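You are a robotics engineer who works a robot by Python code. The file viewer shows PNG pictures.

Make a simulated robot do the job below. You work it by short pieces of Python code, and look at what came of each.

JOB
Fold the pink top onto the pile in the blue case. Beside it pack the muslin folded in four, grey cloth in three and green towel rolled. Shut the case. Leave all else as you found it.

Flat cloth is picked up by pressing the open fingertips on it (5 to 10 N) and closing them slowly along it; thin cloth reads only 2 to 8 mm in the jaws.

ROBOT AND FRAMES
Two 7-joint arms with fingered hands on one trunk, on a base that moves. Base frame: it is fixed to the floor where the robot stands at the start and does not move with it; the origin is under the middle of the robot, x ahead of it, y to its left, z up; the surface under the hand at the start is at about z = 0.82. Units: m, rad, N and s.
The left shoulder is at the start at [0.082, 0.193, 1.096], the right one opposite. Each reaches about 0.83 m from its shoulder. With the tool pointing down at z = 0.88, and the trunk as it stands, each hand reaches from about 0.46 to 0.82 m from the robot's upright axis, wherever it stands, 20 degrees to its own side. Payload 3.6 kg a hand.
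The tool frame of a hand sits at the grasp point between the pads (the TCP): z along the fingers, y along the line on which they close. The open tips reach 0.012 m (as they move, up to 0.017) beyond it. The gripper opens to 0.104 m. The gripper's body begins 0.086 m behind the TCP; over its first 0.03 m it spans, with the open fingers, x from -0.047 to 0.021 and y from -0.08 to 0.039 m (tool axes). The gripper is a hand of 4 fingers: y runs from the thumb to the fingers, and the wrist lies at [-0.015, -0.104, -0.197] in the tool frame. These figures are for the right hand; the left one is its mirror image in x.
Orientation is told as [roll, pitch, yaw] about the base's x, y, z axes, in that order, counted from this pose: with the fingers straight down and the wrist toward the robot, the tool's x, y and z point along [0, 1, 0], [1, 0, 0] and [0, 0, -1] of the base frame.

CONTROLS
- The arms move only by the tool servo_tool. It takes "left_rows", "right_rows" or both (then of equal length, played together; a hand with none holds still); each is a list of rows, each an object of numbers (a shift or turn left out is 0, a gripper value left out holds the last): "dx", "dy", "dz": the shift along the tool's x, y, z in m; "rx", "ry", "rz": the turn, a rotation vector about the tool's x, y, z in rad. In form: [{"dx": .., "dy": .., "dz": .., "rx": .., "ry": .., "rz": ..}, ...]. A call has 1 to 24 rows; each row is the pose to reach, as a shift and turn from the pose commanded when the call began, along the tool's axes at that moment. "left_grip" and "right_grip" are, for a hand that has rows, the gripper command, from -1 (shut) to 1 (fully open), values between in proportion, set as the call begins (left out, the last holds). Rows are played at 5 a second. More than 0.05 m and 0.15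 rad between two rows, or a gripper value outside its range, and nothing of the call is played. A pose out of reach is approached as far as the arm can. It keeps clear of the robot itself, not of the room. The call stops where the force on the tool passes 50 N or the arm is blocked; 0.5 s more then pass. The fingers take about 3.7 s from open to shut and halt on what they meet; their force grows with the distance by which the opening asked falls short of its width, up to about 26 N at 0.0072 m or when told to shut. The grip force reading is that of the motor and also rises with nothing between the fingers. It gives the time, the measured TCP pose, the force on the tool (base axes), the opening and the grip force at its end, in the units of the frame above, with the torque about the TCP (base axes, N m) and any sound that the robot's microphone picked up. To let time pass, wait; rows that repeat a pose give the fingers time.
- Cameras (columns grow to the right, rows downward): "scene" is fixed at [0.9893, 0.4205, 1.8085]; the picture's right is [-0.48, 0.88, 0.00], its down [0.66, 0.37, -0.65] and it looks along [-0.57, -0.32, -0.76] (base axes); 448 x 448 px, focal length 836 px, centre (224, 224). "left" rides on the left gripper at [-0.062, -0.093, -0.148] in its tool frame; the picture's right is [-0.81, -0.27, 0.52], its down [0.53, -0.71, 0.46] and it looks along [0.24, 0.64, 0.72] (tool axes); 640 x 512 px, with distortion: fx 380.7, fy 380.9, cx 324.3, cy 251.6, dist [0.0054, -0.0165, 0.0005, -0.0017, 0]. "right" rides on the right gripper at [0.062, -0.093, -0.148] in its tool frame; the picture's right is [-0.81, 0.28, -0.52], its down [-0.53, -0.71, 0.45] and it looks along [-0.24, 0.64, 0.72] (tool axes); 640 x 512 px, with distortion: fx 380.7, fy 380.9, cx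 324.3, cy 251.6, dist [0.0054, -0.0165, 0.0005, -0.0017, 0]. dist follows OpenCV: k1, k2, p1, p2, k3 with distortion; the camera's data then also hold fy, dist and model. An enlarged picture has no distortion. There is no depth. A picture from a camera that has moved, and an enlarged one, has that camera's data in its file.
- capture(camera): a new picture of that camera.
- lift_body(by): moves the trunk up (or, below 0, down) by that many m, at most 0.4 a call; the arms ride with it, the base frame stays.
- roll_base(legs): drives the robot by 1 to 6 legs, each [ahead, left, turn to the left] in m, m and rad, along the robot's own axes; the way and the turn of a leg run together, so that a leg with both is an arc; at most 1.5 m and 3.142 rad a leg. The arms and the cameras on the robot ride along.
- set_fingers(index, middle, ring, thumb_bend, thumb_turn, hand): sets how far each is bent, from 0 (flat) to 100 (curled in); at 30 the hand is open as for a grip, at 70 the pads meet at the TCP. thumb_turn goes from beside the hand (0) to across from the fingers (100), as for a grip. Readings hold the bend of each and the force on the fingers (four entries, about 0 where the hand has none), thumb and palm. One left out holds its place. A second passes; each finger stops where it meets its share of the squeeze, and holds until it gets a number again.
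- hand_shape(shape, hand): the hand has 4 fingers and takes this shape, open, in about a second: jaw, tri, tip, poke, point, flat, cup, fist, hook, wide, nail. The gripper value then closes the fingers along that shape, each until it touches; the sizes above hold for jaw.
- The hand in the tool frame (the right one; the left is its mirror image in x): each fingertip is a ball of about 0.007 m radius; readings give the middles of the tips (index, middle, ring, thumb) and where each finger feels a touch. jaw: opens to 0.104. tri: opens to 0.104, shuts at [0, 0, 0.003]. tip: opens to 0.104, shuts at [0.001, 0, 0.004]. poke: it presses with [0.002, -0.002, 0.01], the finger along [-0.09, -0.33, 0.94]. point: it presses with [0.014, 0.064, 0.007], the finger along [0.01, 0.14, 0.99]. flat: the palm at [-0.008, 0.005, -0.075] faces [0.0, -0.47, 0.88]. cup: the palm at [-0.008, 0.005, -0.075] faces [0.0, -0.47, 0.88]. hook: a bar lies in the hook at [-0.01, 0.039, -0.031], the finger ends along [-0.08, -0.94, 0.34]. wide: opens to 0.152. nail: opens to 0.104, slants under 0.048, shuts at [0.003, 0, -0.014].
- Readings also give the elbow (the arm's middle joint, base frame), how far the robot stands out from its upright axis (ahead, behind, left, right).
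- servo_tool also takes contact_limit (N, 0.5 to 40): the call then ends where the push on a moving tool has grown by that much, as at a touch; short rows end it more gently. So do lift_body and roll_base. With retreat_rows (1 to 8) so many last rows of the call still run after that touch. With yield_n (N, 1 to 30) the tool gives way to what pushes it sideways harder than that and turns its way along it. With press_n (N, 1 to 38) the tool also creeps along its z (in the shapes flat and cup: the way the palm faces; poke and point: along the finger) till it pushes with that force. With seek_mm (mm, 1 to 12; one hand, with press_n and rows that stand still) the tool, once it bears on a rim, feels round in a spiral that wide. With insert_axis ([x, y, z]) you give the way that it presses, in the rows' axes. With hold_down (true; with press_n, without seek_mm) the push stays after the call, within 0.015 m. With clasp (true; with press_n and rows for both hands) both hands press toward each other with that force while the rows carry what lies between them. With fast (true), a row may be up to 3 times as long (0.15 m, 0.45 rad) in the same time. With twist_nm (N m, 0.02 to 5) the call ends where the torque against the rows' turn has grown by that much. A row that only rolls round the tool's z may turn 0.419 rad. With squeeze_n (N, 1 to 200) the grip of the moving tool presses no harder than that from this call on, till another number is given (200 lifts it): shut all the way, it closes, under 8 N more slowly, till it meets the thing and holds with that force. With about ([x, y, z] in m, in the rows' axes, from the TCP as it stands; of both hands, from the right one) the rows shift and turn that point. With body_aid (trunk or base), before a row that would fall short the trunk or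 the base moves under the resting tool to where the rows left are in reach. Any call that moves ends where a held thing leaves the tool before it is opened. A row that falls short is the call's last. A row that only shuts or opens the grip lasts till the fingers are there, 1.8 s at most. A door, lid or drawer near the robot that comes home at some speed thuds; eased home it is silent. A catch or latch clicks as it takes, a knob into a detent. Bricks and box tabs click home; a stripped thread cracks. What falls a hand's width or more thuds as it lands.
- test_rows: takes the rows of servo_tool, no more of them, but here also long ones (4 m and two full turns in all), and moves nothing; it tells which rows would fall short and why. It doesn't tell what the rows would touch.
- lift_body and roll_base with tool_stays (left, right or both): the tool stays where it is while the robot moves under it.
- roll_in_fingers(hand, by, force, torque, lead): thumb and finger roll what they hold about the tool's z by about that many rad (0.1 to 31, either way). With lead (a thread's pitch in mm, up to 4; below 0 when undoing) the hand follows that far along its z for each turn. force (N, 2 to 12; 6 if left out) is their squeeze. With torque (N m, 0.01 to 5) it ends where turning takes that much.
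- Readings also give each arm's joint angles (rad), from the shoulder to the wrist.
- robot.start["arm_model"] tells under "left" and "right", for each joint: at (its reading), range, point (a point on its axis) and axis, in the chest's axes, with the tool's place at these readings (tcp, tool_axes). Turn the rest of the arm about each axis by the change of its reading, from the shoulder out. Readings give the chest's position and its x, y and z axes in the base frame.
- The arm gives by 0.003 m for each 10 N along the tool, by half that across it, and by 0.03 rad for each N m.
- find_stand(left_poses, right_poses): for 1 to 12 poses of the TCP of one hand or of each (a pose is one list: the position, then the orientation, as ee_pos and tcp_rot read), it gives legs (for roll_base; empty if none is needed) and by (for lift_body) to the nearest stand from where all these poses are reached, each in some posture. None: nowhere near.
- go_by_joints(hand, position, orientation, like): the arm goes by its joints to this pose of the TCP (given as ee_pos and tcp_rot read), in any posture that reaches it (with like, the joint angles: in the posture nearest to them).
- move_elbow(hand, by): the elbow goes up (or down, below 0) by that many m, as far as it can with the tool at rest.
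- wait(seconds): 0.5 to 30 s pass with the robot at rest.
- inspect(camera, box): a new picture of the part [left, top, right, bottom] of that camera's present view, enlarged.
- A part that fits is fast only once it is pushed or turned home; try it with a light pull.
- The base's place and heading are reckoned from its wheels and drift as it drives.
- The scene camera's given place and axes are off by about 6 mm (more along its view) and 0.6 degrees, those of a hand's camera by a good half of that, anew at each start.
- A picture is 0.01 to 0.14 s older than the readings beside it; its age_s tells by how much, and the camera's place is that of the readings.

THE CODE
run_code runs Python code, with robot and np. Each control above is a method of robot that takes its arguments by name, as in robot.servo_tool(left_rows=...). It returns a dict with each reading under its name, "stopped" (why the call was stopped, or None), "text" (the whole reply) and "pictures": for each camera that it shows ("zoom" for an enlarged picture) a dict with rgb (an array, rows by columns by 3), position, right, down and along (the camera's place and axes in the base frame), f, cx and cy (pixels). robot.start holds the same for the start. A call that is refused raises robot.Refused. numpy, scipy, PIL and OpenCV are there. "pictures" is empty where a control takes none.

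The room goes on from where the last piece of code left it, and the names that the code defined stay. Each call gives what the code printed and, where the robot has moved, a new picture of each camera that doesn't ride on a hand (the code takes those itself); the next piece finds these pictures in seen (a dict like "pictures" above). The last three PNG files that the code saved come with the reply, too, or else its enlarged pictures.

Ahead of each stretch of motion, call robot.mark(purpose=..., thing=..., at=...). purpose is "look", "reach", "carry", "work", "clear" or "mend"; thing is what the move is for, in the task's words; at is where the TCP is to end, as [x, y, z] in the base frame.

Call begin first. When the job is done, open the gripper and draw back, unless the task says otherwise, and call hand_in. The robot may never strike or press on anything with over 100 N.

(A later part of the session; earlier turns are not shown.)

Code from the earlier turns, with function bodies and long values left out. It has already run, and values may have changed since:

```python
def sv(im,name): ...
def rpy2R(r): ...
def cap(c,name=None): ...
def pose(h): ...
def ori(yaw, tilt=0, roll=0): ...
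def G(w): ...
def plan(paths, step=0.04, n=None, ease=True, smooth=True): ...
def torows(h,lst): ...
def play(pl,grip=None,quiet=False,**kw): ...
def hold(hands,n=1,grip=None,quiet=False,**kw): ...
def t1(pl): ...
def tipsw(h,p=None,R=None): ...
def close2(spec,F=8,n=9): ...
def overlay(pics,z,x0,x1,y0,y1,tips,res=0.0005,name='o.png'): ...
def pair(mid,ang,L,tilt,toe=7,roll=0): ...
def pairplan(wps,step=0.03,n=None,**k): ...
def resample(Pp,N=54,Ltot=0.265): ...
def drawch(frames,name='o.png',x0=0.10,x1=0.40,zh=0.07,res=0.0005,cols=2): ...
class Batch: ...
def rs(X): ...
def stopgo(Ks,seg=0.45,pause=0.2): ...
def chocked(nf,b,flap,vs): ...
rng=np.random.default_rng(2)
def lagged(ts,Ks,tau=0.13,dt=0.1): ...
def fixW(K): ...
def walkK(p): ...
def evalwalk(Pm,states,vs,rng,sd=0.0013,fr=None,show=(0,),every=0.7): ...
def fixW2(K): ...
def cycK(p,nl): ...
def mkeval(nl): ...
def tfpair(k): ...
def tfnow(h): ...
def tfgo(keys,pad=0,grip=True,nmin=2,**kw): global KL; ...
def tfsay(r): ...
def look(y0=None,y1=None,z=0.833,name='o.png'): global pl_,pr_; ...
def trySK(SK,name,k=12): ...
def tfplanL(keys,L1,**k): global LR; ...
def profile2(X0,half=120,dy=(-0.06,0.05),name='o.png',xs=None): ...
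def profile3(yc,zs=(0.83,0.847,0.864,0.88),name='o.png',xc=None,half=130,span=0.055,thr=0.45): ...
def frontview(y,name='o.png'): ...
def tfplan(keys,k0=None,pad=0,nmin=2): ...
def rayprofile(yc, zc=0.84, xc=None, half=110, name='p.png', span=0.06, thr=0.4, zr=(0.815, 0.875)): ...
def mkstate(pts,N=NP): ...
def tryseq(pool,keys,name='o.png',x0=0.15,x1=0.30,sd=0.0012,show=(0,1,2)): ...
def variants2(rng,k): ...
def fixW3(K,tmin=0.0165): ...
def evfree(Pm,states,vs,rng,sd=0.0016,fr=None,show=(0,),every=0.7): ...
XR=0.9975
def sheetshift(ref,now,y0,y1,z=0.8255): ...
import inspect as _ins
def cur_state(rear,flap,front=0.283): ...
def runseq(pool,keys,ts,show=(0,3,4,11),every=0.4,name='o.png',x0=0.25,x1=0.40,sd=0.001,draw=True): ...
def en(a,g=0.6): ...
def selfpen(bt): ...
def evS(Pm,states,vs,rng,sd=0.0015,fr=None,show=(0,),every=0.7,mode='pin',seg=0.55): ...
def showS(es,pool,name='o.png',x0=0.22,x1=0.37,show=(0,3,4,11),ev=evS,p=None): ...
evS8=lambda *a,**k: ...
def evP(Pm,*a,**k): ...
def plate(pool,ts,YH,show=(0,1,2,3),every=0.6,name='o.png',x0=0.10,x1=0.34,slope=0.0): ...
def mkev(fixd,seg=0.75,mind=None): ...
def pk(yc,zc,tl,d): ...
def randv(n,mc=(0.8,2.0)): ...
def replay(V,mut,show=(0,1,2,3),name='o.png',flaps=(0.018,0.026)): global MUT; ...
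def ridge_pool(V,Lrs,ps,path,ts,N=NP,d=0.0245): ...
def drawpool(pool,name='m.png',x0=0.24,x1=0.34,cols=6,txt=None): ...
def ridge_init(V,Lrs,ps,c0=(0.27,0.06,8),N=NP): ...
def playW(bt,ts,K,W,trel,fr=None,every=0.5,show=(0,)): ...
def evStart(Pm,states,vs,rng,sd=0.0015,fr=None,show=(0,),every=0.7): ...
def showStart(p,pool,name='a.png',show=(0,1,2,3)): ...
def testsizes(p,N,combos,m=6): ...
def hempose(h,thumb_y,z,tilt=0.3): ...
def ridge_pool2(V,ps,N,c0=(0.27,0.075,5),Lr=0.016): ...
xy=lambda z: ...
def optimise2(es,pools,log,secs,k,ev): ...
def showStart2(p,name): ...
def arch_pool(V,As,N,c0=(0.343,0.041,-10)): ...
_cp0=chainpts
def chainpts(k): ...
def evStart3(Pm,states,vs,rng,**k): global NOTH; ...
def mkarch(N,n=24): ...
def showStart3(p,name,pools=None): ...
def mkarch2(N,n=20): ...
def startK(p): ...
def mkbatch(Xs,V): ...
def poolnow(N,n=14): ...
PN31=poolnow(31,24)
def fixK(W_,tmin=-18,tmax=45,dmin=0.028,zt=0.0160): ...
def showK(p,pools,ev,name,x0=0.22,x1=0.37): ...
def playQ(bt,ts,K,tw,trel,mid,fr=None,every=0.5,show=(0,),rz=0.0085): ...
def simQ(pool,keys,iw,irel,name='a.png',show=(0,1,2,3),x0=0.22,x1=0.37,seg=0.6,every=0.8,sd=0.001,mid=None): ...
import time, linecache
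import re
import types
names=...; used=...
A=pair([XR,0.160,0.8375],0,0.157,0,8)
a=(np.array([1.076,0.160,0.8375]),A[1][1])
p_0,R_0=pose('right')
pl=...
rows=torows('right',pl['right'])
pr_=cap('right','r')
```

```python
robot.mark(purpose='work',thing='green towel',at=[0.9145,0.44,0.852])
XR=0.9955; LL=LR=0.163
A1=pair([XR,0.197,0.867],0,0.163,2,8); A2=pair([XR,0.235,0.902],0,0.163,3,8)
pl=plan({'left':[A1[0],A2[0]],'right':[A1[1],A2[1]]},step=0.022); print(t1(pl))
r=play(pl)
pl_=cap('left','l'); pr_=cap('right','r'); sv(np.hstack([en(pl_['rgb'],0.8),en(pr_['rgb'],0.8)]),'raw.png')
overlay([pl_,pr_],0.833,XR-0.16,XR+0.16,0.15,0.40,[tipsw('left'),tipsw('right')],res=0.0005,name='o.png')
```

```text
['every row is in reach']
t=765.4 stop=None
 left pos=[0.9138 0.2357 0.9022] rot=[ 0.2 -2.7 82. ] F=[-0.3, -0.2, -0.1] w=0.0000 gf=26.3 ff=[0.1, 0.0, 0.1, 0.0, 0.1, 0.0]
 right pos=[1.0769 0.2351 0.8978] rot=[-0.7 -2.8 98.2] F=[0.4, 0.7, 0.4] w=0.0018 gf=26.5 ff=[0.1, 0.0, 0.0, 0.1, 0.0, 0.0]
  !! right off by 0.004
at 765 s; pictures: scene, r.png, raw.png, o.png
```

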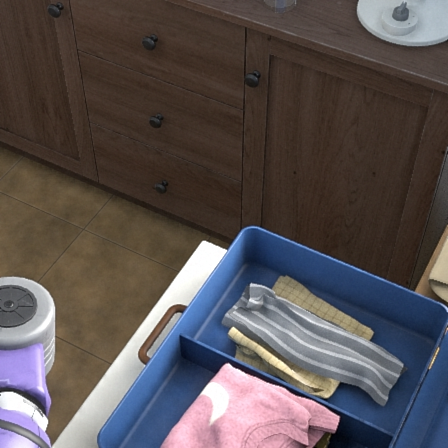

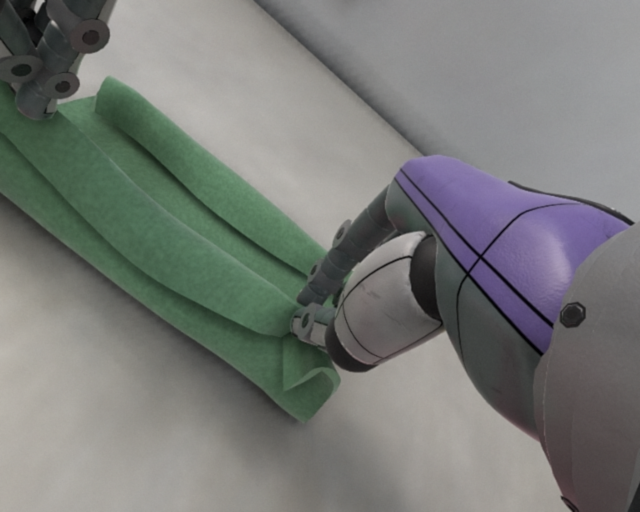

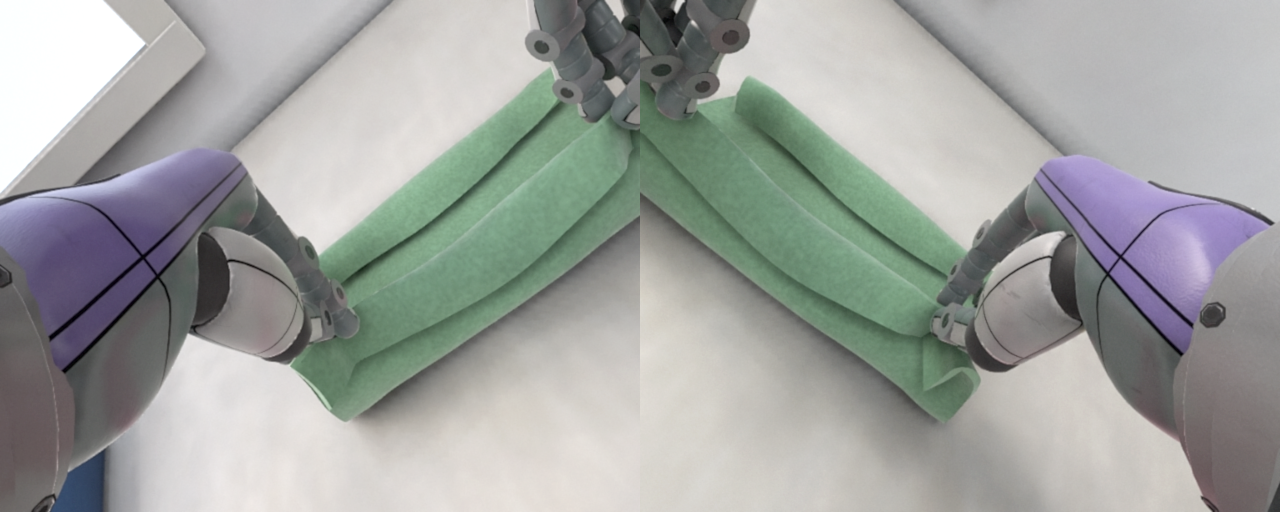

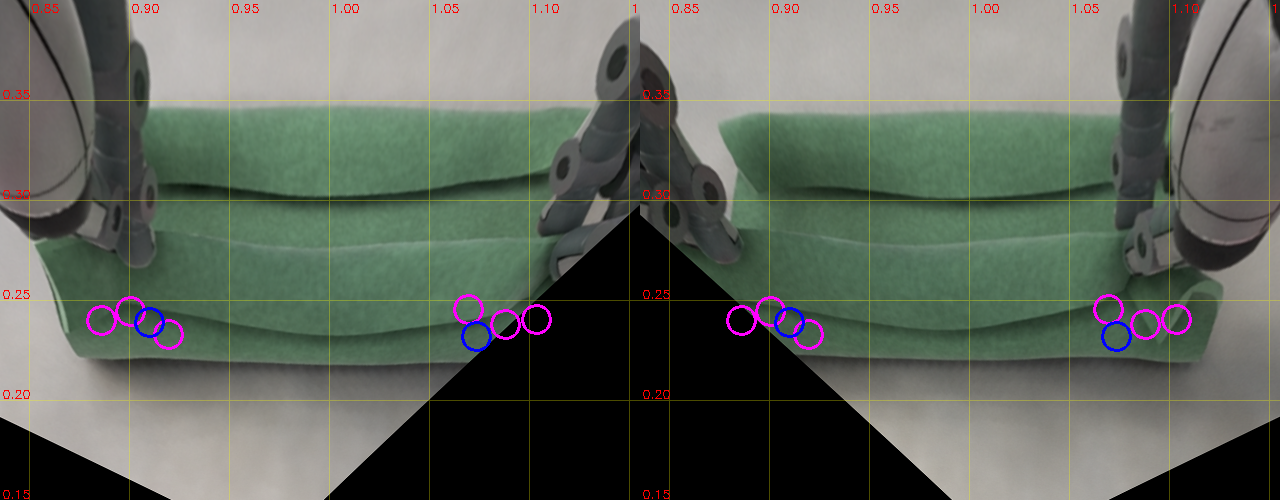

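```python
pl=pairplan([([XR,0.295,0.950],0,0.163,8,8),([XR,0.355,0.940],0,0.163,14,8),([XR,0.395,0.900],0,0.163,20,8),([XR,0.410,0.870],0,0.163,24,8)],step=0.024); print(t1(pl),len(pl['left']))
r=play(pl)
pl_=cap('left','l'); pr_=cap('right','r'); sv(np.hstack([en(pl_['rgb'],0.8),en(pr_['rgb'],0.8)]),'raw.png')
overlay([pl_,pr_],0.836,XR-0.16,XR+0.16,0.24,0.46,[tipsw('left'),tipsw('right')],res=0.0005,name='o.png')
```

```text
['every row is in reach'] 11
t=768.7 stop=None
 left pos=[0.9135 0.4099 0.87  ] rot=[  3.9 -24.   81.4] F=[-0.3, 0.4, 0.3] w=0.0000 gf=25.7 ff=[0.0, 0.1, 0.0, 0.1, 0.1, 0.0]
 right pos=[1.0775 0.4096 0.8695] rot=[ -3.2 -23.5  98.6] F=[0.2, 0.9, 0.7] w=0.0015 gf=25.7 ff=[0.0, 0.0, 0.0, 0.0, 0.0, 0.0]
at 769 s; pictures: scene, r.png, raw.png, o.png
```

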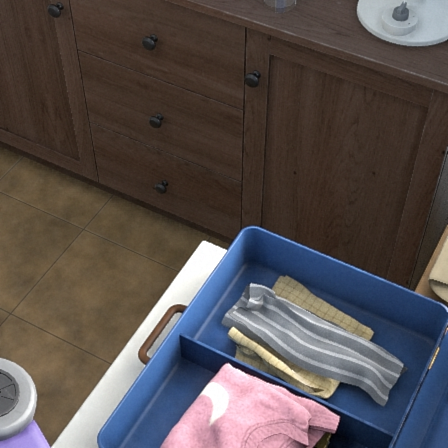

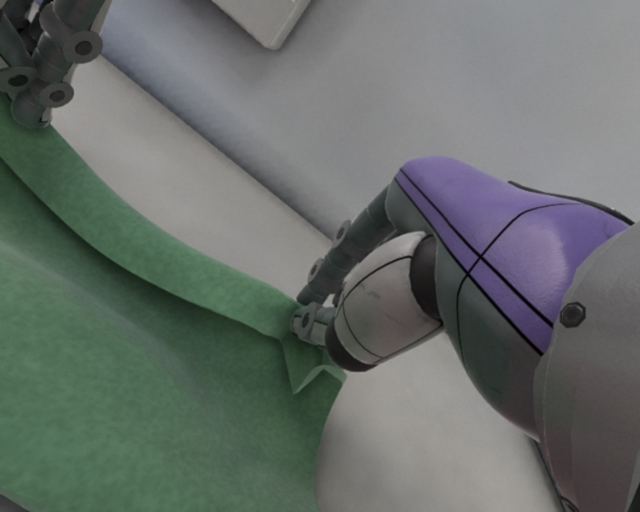

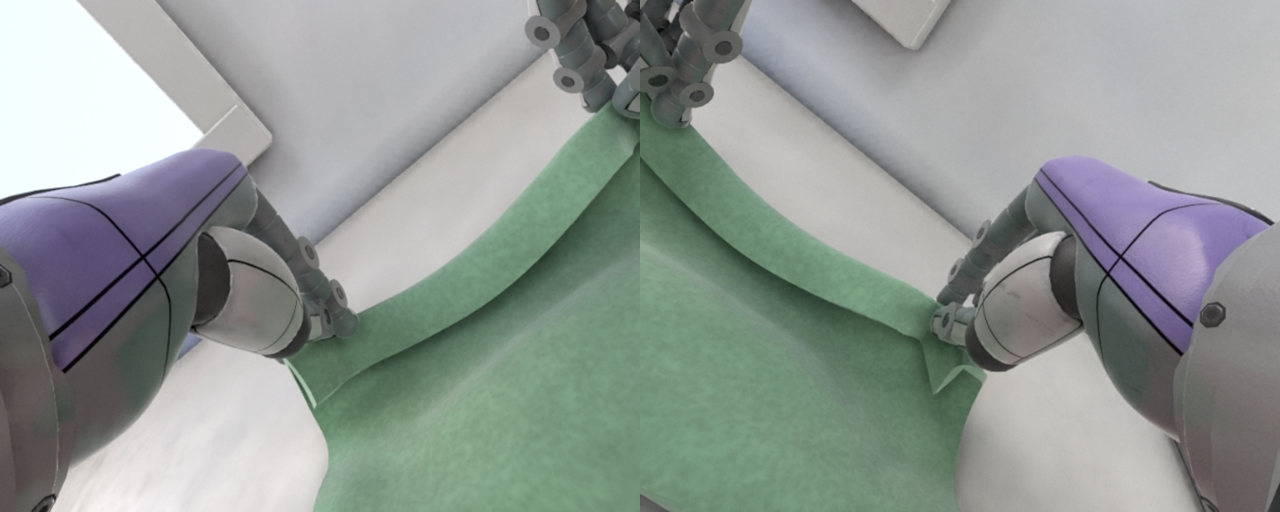

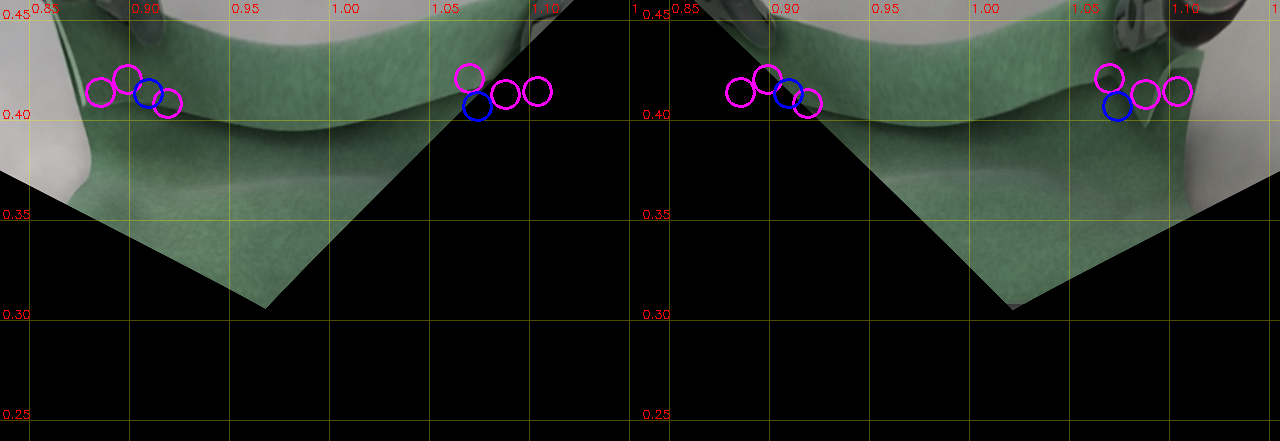

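```python
pl=pairplan([([XR,0.424,0.853],0,0.163,26,8)],step=0.012); print(t1(pl),len(pl['left']))
r=play(pl,quiet=True)
robot.mark(purpose='clear',thing='green towel',at=[0.914,0.34,0.90])
A=pair([XR,0.428,0.857],0,0.163,26,8); A2=pair([XR,0.432,0.866],0,0.163,26,8); A3=pair([XR,0.432,0.878],0,0.163,25,8)
pl={h:[pose(h),pose(h),A[i],A[i],A2[i],A3[i]] for i,h in enumerate(('left','right'))}
r=play(pl,grip={'left':G(0.034),'right':G(0.034)})
pl_=cap('left','l'); pr_=cap('right','r'); sv(np.hstack([en(pl_['rgb'],0.8),en(pr_['rgb'],0.8)]),'raw.png')
```

```text
['every row is in reach'] 3
t=772.3 stop=None
 left pos=[0.9142 0.4314 0.8784] rot=[  3.8 -24.8  81. ] F=[-0.4, 0.1, 0.2] w=0.0321 gf=0.0 ff=[0.1, 0.1, 0.0, 0.1, 0.0, 0.0]
 right pos=[1.077  0.4317 0.8783] rot=[ -3.9 -24.4  98.9] F=[0.3, 1.3, 0.8] w=0.0326 gf=0.0 ff=[0.0, 0.0, 0.0, 0.1, 0.0, 0.1]
at 772 s; pictures: scene, l.png, r.png, raw.png
```

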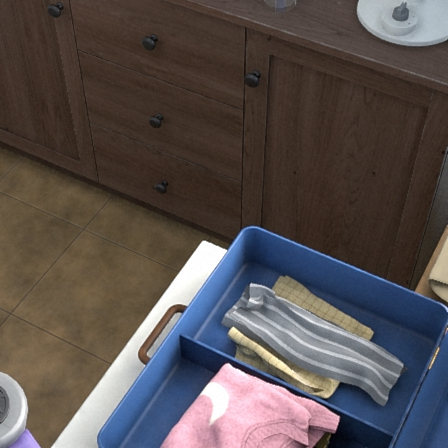

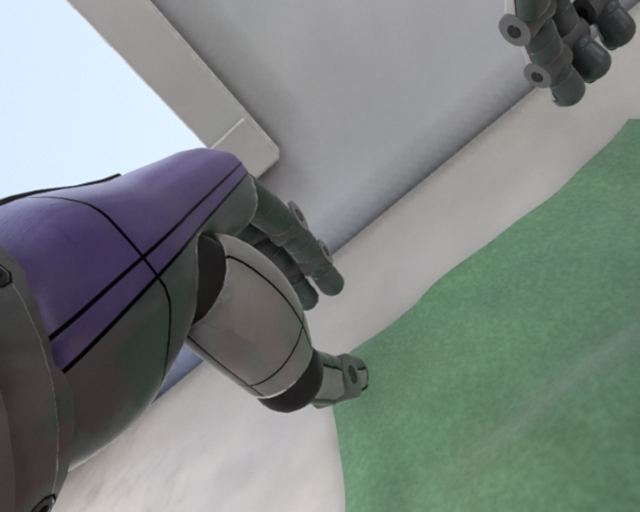

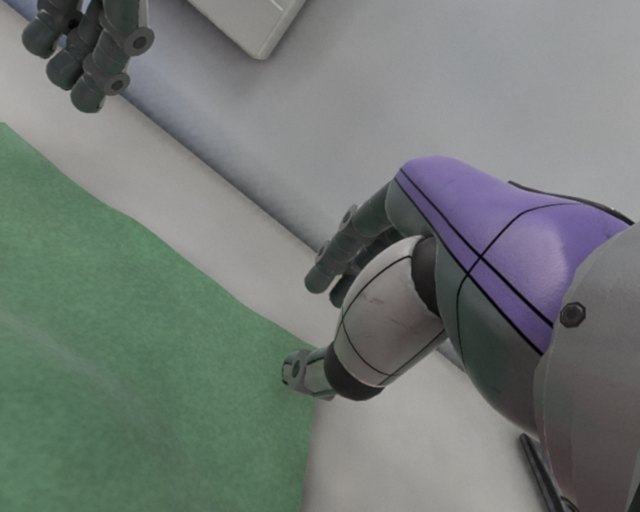

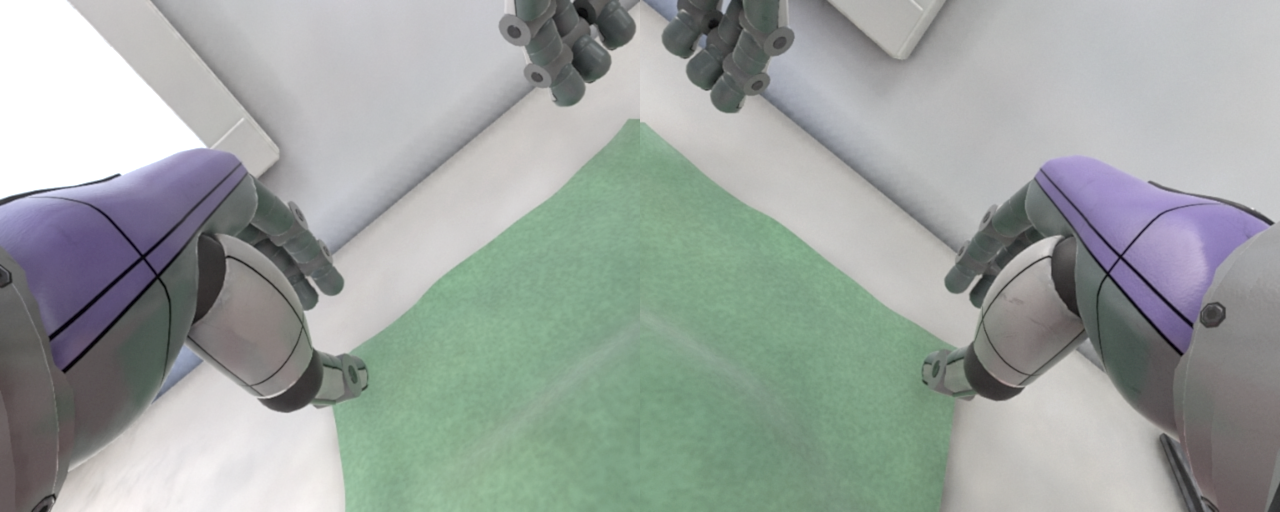

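```python
robot.mark(purpose='reach',thing='green towel',at=[0.912,0.335,0.845])
pl=pairplan([([XR,0.385,0.895],0,0.167,14,8),([XR,0.325,0.895],0,0.170,0,8)],step=0.03); print(t1(pl),len(pl['left']))
r=play(pl,grip={'left':G(0.06),'right':G(0.06)})
pl_=cap('left','l'); pr_=cap('right','r'); sv(np.hstack([en(pl_['rgb'],0.8),en(pr_['rgb'],0.8)]),'raw.png')
overlay([pl_,pr_],0.832,XR-0.16,XR+0.16,0.26,0.50,[tipsw('left'),tipsw('right')],res=0.0005,name='o.png')
print(pl_['position'],pr_['position'])
```

```text
['every row is in reach'] 6
t=773.9 stop=None
 left pos=[0.9098 0.3255 0.8945] rot=[ 0.1 -0.2 81.9] F=[0.3, 0.5, -0.1] w=0.0587 gf=0.1 ff=[0.1, 0.0, 0.0, 0.0, 0.0, 0.1]
 right pos=[1.0808 0.3254 0.8943] rot=[-0.1 -0.1 97.8] F=[0.3, 0.7, 0.8] w=0.0594 gf=0.2 ff=[0.0, 0.0, 0.0, 0.0, 0.1, 0.0]
[0.9584 0.2243 1.0422] [1.0314 0.2253 1.0412]
at 774 s; pictures: scene, r.png, raw.png, o.png
```

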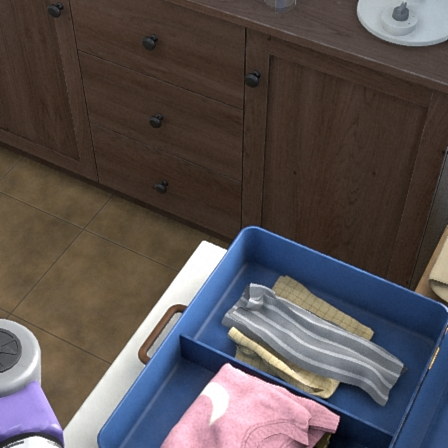

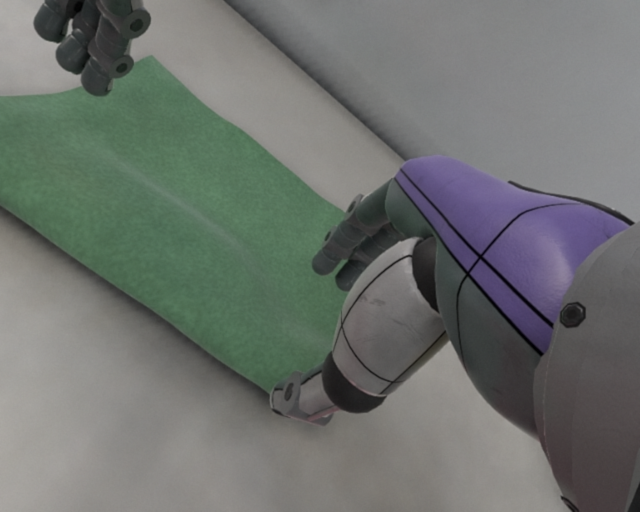

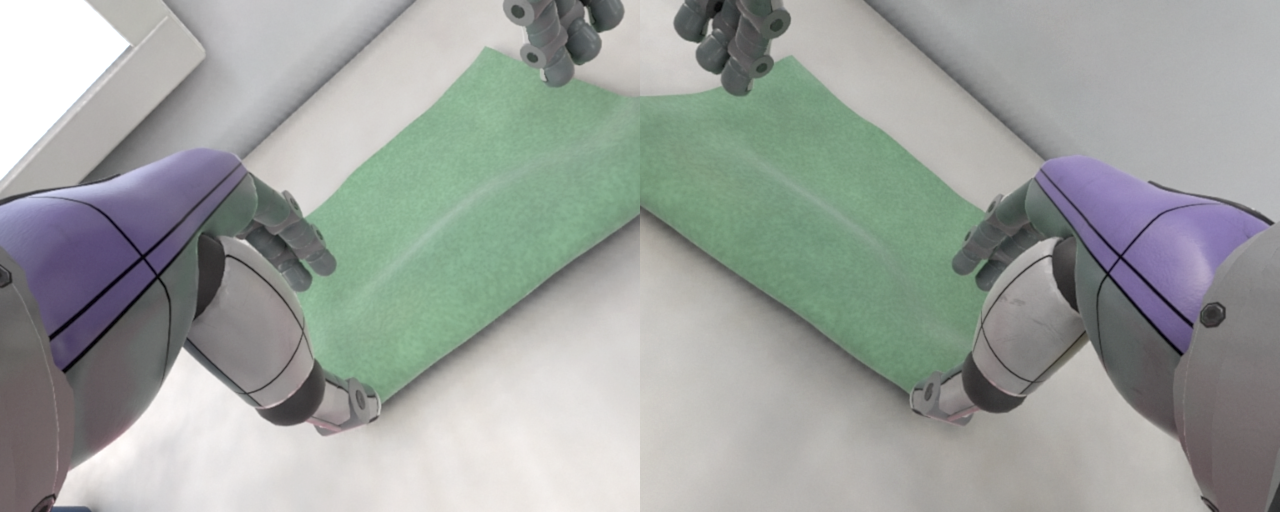

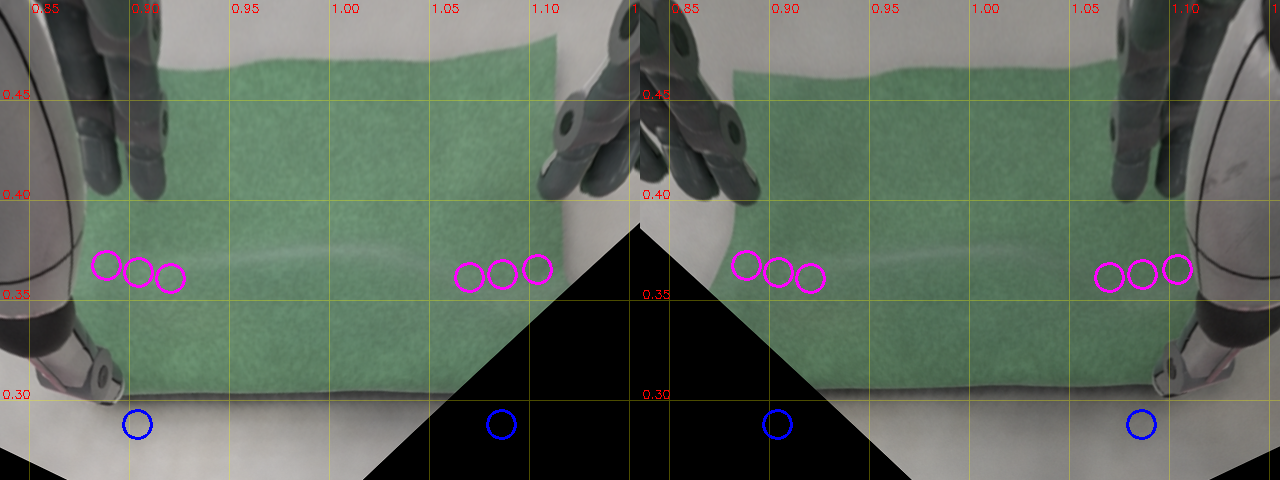

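```python
pts=rayprofile(0.355,0.84,0.995,half=130,span=0.065)
print(np.round(pts[pts[:,3]>0.55][::4,1:],4))
ks=sorted([k for k in linecache.cache if k.startswith('code')],key=lambda s:int(s[4:]))
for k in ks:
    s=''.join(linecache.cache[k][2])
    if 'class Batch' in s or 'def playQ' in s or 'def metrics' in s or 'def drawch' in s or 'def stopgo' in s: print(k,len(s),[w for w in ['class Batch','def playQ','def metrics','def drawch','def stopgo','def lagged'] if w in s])
```

```text
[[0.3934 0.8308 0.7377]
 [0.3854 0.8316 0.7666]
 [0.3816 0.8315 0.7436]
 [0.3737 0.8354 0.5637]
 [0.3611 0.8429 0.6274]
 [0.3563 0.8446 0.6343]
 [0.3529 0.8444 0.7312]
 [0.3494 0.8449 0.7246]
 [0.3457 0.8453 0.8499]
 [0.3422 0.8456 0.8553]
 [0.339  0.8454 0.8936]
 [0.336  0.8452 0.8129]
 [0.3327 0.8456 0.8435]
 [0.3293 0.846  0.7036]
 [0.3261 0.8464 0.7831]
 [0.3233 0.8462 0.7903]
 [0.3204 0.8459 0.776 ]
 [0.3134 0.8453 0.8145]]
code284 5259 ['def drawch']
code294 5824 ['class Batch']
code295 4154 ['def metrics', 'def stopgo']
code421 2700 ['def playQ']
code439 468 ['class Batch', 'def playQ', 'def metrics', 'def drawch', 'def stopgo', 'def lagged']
at 774 s; pictures: p.png
```

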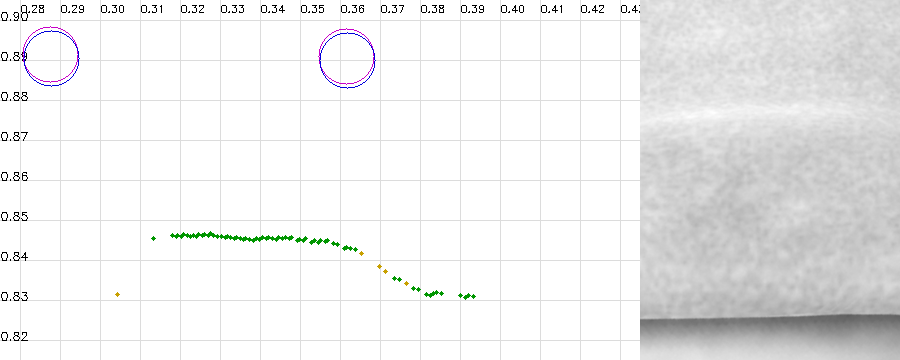

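```python
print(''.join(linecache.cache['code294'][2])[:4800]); print('....'); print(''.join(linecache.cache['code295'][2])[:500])
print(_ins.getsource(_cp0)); print(PN31[0][1],len(PN31),[p[1] for p in PN31[:4]]); X_=PN31[0][0][0]; print(len(X_),np.linalg.norm(np.diff(X_,axis=0),axis=1).sum())
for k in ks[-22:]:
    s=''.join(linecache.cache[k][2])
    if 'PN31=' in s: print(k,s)
```

```text
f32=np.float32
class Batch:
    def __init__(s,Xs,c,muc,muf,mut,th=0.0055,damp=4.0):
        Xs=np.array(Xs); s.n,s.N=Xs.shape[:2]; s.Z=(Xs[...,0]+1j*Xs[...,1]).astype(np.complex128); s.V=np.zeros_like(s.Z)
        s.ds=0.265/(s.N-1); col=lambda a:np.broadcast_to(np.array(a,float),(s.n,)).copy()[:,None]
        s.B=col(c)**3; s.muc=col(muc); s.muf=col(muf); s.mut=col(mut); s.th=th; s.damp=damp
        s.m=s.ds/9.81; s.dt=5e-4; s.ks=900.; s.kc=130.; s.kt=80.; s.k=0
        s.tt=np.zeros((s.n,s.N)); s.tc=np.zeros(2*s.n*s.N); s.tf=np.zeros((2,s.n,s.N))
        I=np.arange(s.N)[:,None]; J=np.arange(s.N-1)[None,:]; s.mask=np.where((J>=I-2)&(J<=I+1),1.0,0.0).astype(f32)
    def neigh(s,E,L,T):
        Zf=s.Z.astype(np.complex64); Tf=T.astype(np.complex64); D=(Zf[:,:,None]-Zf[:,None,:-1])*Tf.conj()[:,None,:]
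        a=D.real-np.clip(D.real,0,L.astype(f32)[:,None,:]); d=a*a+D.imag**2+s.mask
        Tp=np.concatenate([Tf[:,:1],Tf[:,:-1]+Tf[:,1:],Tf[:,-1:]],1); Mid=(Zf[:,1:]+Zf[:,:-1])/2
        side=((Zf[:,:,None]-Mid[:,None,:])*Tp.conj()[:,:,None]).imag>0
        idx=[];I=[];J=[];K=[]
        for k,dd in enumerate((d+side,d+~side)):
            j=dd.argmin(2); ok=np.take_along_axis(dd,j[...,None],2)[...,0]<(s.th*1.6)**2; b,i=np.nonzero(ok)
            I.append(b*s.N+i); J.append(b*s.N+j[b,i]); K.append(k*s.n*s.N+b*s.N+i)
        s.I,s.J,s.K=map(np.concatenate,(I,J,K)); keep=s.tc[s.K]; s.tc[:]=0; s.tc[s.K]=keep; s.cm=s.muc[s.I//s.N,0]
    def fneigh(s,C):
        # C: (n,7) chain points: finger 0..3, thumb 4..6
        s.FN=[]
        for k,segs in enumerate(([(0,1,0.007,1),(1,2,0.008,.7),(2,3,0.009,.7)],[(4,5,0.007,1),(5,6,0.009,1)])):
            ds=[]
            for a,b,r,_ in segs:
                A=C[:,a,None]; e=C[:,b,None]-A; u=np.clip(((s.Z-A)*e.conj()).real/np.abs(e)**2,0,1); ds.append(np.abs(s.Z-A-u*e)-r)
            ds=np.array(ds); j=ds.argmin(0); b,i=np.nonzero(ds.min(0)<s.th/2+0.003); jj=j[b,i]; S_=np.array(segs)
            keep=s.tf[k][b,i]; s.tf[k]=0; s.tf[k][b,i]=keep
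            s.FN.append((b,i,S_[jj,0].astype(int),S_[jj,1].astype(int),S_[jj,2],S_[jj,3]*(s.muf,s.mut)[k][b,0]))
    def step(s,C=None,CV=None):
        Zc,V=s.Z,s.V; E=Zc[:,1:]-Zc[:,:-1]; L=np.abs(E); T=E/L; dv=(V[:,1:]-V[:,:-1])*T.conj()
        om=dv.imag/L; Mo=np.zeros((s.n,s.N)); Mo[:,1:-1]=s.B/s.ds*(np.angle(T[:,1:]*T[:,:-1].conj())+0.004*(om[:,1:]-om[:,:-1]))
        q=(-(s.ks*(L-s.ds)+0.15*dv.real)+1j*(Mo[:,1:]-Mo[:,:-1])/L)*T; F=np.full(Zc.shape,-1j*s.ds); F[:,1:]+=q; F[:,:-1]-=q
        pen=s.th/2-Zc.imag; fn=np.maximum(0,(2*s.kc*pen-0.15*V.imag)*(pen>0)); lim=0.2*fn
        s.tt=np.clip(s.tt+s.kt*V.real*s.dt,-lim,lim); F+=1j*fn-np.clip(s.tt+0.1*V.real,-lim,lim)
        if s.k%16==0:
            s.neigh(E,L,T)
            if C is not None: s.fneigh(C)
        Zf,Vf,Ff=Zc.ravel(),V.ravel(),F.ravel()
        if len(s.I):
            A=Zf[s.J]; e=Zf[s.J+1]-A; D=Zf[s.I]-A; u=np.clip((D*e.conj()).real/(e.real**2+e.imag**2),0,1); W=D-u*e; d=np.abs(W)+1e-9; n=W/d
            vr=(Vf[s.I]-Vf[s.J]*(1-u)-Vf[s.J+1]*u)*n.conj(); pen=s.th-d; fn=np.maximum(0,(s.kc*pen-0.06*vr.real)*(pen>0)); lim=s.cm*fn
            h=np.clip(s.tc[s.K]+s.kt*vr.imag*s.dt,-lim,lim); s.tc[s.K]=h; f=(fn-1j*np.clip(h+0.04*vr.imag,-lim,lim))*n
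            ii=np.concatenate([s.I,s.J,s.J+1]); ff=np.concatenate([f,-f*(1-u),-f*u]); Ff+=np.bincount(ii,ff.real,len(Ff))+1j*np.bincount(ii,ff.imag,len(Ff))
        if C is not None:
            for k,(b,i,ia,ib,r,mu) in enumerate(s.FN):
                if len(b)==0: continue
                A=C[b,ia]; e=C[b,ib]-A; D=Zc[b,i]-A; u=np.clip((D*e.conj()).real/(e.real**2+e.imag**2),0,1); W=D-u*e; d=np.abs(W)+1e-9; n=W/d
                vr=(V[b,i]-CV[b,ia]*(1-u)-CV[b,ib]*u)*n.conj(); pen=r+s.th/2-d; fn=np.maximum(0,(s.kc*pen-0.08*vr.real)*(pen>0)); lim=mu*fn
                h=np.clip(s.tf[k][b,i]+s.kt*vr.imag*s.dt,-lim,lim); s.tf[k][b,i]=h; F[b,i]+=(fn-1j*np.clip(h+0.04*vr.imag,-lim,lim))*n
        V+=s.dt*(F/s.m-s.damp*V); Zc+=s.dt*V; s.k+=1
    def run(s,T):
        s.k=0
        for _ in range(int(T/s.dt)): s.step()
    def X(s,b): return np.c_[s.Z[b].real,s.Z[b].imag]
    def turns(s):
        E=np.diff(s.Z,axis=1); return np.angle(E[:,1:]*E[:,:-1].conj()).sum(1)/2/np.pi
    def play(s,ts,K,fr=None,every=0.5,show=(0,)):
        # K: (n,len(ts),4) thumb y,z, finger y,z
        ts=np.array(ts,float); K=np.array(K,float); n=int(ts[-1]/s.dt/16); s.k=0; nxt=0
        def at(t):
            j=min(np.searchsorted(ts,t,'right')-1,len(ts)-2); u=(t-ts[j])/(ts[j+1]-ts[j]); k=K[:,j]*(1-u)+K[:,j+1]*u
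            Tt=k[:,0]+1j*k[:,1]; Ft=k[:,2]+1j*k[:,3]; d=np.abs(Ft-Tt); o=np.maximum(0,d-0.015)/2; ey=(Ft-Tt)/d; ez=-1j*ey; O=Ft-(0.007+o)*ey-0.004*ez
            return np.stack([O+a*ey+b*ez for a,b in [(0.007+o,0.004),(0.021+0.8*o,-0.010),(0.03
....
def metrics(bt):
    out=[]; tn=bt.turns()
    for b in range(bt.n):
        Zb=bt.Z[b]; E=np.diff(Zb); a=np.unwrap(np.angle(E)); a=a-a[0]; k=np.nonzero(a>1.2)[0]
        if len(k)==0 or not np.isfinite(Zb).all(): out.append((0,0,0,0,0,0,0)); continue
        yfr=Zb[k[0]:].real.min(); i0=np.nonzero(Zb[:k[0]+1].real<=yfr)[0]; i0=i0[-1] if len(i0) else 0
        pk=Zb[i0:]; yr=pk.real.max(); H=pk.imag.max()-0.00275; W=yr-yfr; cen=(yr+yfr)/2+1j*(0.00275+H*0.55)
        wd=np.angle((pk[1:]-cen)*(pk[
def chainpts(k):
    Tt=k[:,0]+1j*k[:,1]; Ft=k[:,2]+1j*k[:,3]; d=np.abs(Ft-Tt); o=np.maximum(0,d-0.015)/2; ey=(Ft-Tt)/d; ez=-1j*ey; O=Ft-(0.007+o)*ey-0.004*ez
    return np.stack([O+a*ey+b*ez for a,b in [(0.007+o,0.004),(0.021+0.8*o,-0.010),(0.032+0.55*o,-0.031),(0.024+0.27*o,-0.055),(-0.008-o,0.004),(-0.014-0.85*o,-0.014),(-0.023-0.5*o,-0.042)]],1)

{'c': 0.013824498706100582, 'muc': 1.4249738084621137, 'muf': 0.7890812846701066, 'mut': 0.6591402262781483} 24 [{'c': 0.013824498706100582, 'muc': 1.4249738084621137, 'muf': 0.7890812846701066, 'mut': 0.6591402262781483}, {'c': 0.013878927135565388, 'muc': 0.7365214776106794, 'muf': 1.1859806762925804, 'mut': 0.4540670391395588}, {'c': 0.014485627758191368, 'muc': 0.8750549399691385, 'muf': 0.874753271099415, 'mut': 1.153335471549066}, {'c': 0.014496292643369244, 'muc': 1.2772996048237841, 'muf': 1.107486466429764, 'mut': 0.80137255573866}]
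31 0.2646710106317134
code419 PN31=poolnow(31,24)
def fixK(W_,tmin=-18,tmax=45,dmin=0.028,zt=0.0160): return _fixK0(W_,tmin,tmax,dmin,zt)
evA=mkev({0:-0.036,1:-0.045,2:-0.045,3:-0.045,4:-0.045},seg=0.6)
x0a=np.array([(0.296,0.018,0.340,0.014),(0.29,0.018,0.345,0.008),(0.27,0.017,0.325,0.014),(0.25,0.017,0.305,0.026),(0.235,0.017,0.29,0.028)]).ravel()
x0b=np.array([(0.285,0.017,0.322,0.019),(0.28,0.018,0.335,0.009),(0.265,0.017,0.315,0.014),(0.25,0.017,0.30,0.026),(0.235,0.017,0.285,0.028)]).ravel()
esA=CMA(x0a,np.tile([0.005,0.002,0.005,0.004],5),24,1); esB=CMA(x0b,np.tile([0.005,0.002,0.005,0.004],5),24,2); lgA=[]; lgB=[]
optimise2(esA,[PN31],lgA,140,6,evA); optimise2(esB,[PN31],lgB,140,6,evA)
at 774 s; pictures: none, as the robot has not moved
```

```python
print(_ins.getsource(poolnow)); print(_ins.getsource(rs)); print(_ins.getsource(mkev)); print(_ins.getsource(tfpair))
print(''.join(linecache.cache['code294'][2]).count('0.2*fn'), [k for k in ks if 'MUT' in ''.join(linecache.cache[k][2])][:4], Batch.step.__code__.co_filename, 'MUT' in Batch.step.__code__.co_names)
import os; print(os.cpu_count())
```

```text
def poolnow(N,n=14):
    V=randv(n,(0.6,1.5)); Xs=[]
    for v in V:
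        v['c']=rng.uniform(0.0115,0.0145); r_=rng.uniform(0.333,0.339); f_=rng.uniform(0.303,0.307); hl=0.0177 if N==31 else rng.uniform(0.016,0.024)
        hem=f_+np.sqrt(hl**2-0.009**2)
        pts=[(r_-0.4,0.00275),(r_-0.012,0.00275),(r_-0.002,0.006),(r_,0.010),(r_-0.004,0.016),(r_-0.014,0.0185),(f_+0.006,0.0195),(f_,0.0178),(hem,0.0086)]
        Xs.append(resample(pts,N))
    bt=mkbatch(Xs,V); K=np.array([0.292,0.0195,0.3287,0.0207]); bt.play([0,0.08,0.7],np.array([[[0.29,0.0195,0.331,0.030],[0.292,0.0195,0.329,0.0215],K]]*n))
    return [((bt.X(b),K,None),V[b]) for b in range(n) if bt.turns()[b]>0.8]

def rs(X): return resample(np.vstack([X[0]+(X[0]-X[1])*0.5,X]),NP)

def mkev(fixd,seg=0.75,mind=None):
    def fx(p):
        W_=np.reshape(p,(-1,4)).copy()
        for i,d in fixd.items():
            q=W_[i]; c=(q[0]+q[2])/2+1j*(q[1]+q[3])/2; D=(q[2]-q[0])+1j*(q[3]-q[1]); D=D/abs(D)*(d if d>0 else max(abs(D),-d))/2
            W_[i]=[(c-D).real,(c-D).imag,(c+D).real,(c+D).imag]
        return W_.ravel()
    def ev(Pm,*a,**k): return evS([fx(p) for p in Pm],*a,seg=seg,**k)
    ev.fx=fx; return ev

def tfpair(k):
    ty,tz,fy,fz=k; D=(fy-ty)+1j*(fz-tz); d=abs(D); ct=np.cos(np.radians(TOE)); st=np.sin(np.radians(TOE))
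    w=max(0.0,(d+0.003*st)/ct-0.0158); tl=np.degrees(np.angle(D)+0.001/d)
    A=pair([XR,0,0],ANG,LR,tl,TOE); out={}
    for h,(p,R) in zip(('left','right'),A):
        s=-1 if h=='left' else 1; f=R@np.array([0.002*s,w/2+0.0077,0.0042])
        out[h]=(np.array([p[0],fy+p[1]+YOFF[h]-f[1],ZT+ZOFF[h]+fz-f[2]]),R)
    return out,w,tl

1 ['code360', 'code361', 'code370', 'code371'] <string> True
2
at 774 s; pictures: none, as the robot has not moved
```

```python
def ik_chain(pts,N):
    return resample(pts,N)
def poolB(N,n=12):
    V=randv(n,(0.6,1.5)); Xs=[]
    for v in V:
        v['c']=rng.uniform(0.0115,0.0145); e=rng.uniform(-0.002,0.002)
        if N==31:
            vs=[(0.358+e,0.006)]
            pts=[(0.56,0.00275),(0.381+e,0.00275),(0.363+e,0.0155),(0.3115,0.0185),(0.306,0.003),(0.341+e,0.00275),(0.3575+e,0.006),(0.341+e,0.0115),(0.323+e,0.0095)]
        else:
            pts=[(0.56,0.00275),(0.383+e,0.00275),(0.372+e,0.007),(0.360+e,0.0160),(0.345,0.0185),(0.315,0.0185),(0.308,0.015),(0.306,0.010),(0.308,0.005),(0.315,0.00275),(0.348+e,0.00275),(0.354+e,0.005),(0.354+e,0.009),(0.347+e,0.012),(0.323+e,0.0095)]
        Xs.append(resample(pts,N))
    bt=mkbatch(Xs,V); bt.run(0.8); K=np.array([0.288,0.06,0.362,0.06])
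    return [((bt.X(b),K,None),V[b]) for b in range(n) if bt.turns()[b]>0.8]
PB31=poolB(31,16); PB61=poolB(53,8); print(len(PB31),len(PB61))
drawch([(p[0][0],[],'%.4f'%p[1]['c']) for p in PB31[:6]+PB61[:4]],'o.png',x0=0.28,x1=0.49,zh=0.035,cols=2,res=0.0004)
```

```text
16 8
at 774 s; pictures: o.png
```

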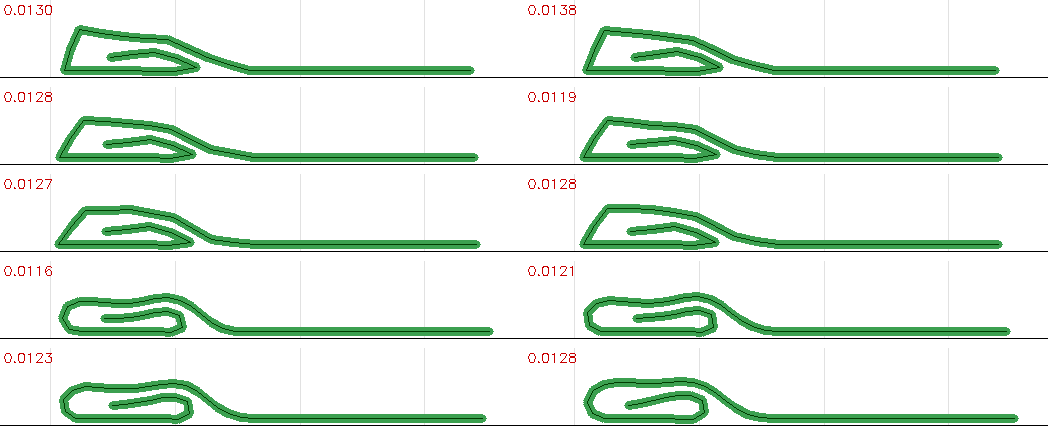

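```python
def playW(bt,ts,K,tw,trel,mode,fr=None,every=0.5,show=(0,),rz=0.0095):
    # mode 0: fingers stay and weld; 1: weld only (mid section); 2: one node only
    ts=np.array(ts); K=np.array(K); n=int(ts[-1]/bt.dt/16); bt.k=0; nxt=0; Wm=None; mode=np.array(mode); mid=mode>0
    def at(t):
        j=min(np.searchsorted(ts,t,'right')-1,len(ts)-2); u=(t-ts[j])/(ts[j+1]-ts[j]); k=K[:,j]*(1-u)+K[:,j+1]*u
        c=((k[:,0]+k[:,2])+1j*(k[:,1]+k[:,3]))/2; D=(k[:,2]-k[:,0])+1j*(k[:,3]-k[:,1]); C=_cp0(k)
        if tw<=t: C[mid]+=0.3j
        return C,c[:,None],(D/np.abs(D))[:,None]
    for i in range(n+1):
        t=i*16*bt.dt; C,c0,e0=at(t); C1,c1,e1=at(t+16*bt.dt); CV=(C1-C)/(16*bt.dt); CV[np.abs(CV)>2]=0
        if Wm is None and t>=tw:
            Rl=(bt.Z-c0)/e0; dd=np.abs(Rl.real*0.7+1j*Rl.imag); Wm=dd<rz; hin=((bt.N-1-np.arange(bt.N))%2==0)|(bt.N not in (31,39))
            one=np.zeros_like(Wm); one[np.arange(bt.n),(np.abs(Rl-0.003j)+(~hin)*1.0).argmin(1)]=True
            Wm=np.where(((mode==2)|(Wm.sum(1)==0))[:,None],one,Wm); bt.Wm=Wm
        if fr is not None and (t>=nxt or i==n):
            nxt+=every; tn=bt.turns(); xy=lambda z:np.array([z.real,z.imag])
            for b in show: fr.setdefault(b,[]).append((bt.X(b),[(xy(C[b,a]),xy(C[b,c]),r) for a,c,r in [(0,1,.007),(1,2,.008),(2,3,.009),(4,5,.007),(5,6,.009)]],'t%.1f %.2f'%(t,tn[b])))
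        if i<n:
            on=Wm is not None and t<trel
            if on: w0=(c0+Rl*e0)[Wm]; wv=((c1+Rl*e1)[Wm]-w0)/(16*bt.dt)
            for j in range(16):
                bt.step(C+CV*(j*bt.dt),CV)
                if on: bt.Z[Wm]=w0+wv*(j+1)*bt.dt; bt.V[Wm]=wv
def met2(bt):
    out=[]
    for b in range(bt.n):
        Zb=bt.Z[b]; E=np.diff(Zb); a=np.angle(E[1:]*E[:-1].conj()); k=bt.N//3; cen=Zb[k:].mean()
        wd=np.angle((Zb[1:]-cen)*(Zb[:-1]-cen).conj()).sum()/2/np.pi
        out.append((a.sum()/2/np.pi,wd,-a[a<0].sum()/2/np.pi,np.ptp(Zb[k:].real)+0.0055,Zb.imag.max()+0.00275,Zb[k:].real.min(),Zb[0].real))
    return np.array(out)
def simW(pool,keys,iw,irel,name='a.png',show=(0,1,2,3),x0=0.22,x1=0.42,zh=0.08,seg=0.6,every=0.8,sd=0.001,mode=None,quiet=False):
    Ks=np.array([np.array(keys)+rng.normal(0,sd,2)[[0,1,0,1]]*[1,0.6,1,0.6] for _ in pool]); Ks=np.concatenate([Ks,Ks[:,-1:]],1)
    ts,KK=stopgo(Ks,seg,0.2); bt=mkbatch([p[0][0] for p in pool],[p[1] for p in pool]); fr={}; mode=[i%3 for i in range(len(pool))] if mode is None else mode
    playW(bt,*lagged(ts,KK,0.08),iw*(seg+0.2)-0.02,irel*(seg+0.2)+0.05,mode,fr,every,show); Mx=met2(bt)
    if not quiet: print('turn',np.round(Mx[:,0],2)); print('wind',np.round(Mx[:,1],2)); print('neg %.2f W %.3f H %.3f front %.3f tailend %.3f'%tuple(np.median(Mx[:,2:],0)))
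    if name: drawch([fr[b][i] for i in range(len(fr[show[0]])) for b in show],name,x0=x0,x1=x1,zh=zh,cols=len(show),res=0.0007)
    return bt,Ks
keysF=[(0.335,0.040,0.385,0.029),(0.335,0.0225,0.385,0.012),(0.345,0.0215,0.372,0.0135),pk(0.345,0.055,5,0.028),pk(0.305,0.062,28,0.028),pk(0.265,0.036,45,0.028),(0.240,0.022,0.285,0.055),(0.23,0.06,0.275,0.09)]
simW(PB31,keysF,2,5,'a.png');
keysB=[(0.295,0.040,0.380,0.029),(0.295,0.016,0.380,0.012),(0.320,0.016,0.347,0.012),pk(0.31,0.10,0,0.027),pk(0.30,0.06,20,0.027),pk(0.34,0.03,45,0.027),(0.31,0.022,0.36,0.055),(0.30,0.06,0.35,0.09)]
simW(PB31,keysB,2,5,'b.png',zh=0.11);
```

```text
turn [1.02 1.02 1.01 1.01 1.01 1.01 1.02 1.02 1.02 1.02 1.02 1.01 1.02 1.02 1.02 1.01]
wind [1.02 1.03 1.04 1.03 1.04 1.04 1.03 1.03 1.03 1.03 1.03 1.03 1.03 1.03 1.03 1.04]
neg 0.18 W 0.094 H 0.019 front 0.251 tailend 0.384
turn [1.04 1.05 0.99 1.03 0.94 0.97 1.03 1.08 0.91 1.03 1.1  1.07 1.02 1.18 0.94 1.02]
wind [1.57 1.57 1.32 0.54 1.37 1.22 1.56 1.6  1.39 1.55 1.62 1.56 1.56 1.65 1.22 1.57]
neg 0.57 W 0.064 H 0.030 front 0.317 tailend 0.383
at 774 s; pictures: a.png, b.png
```

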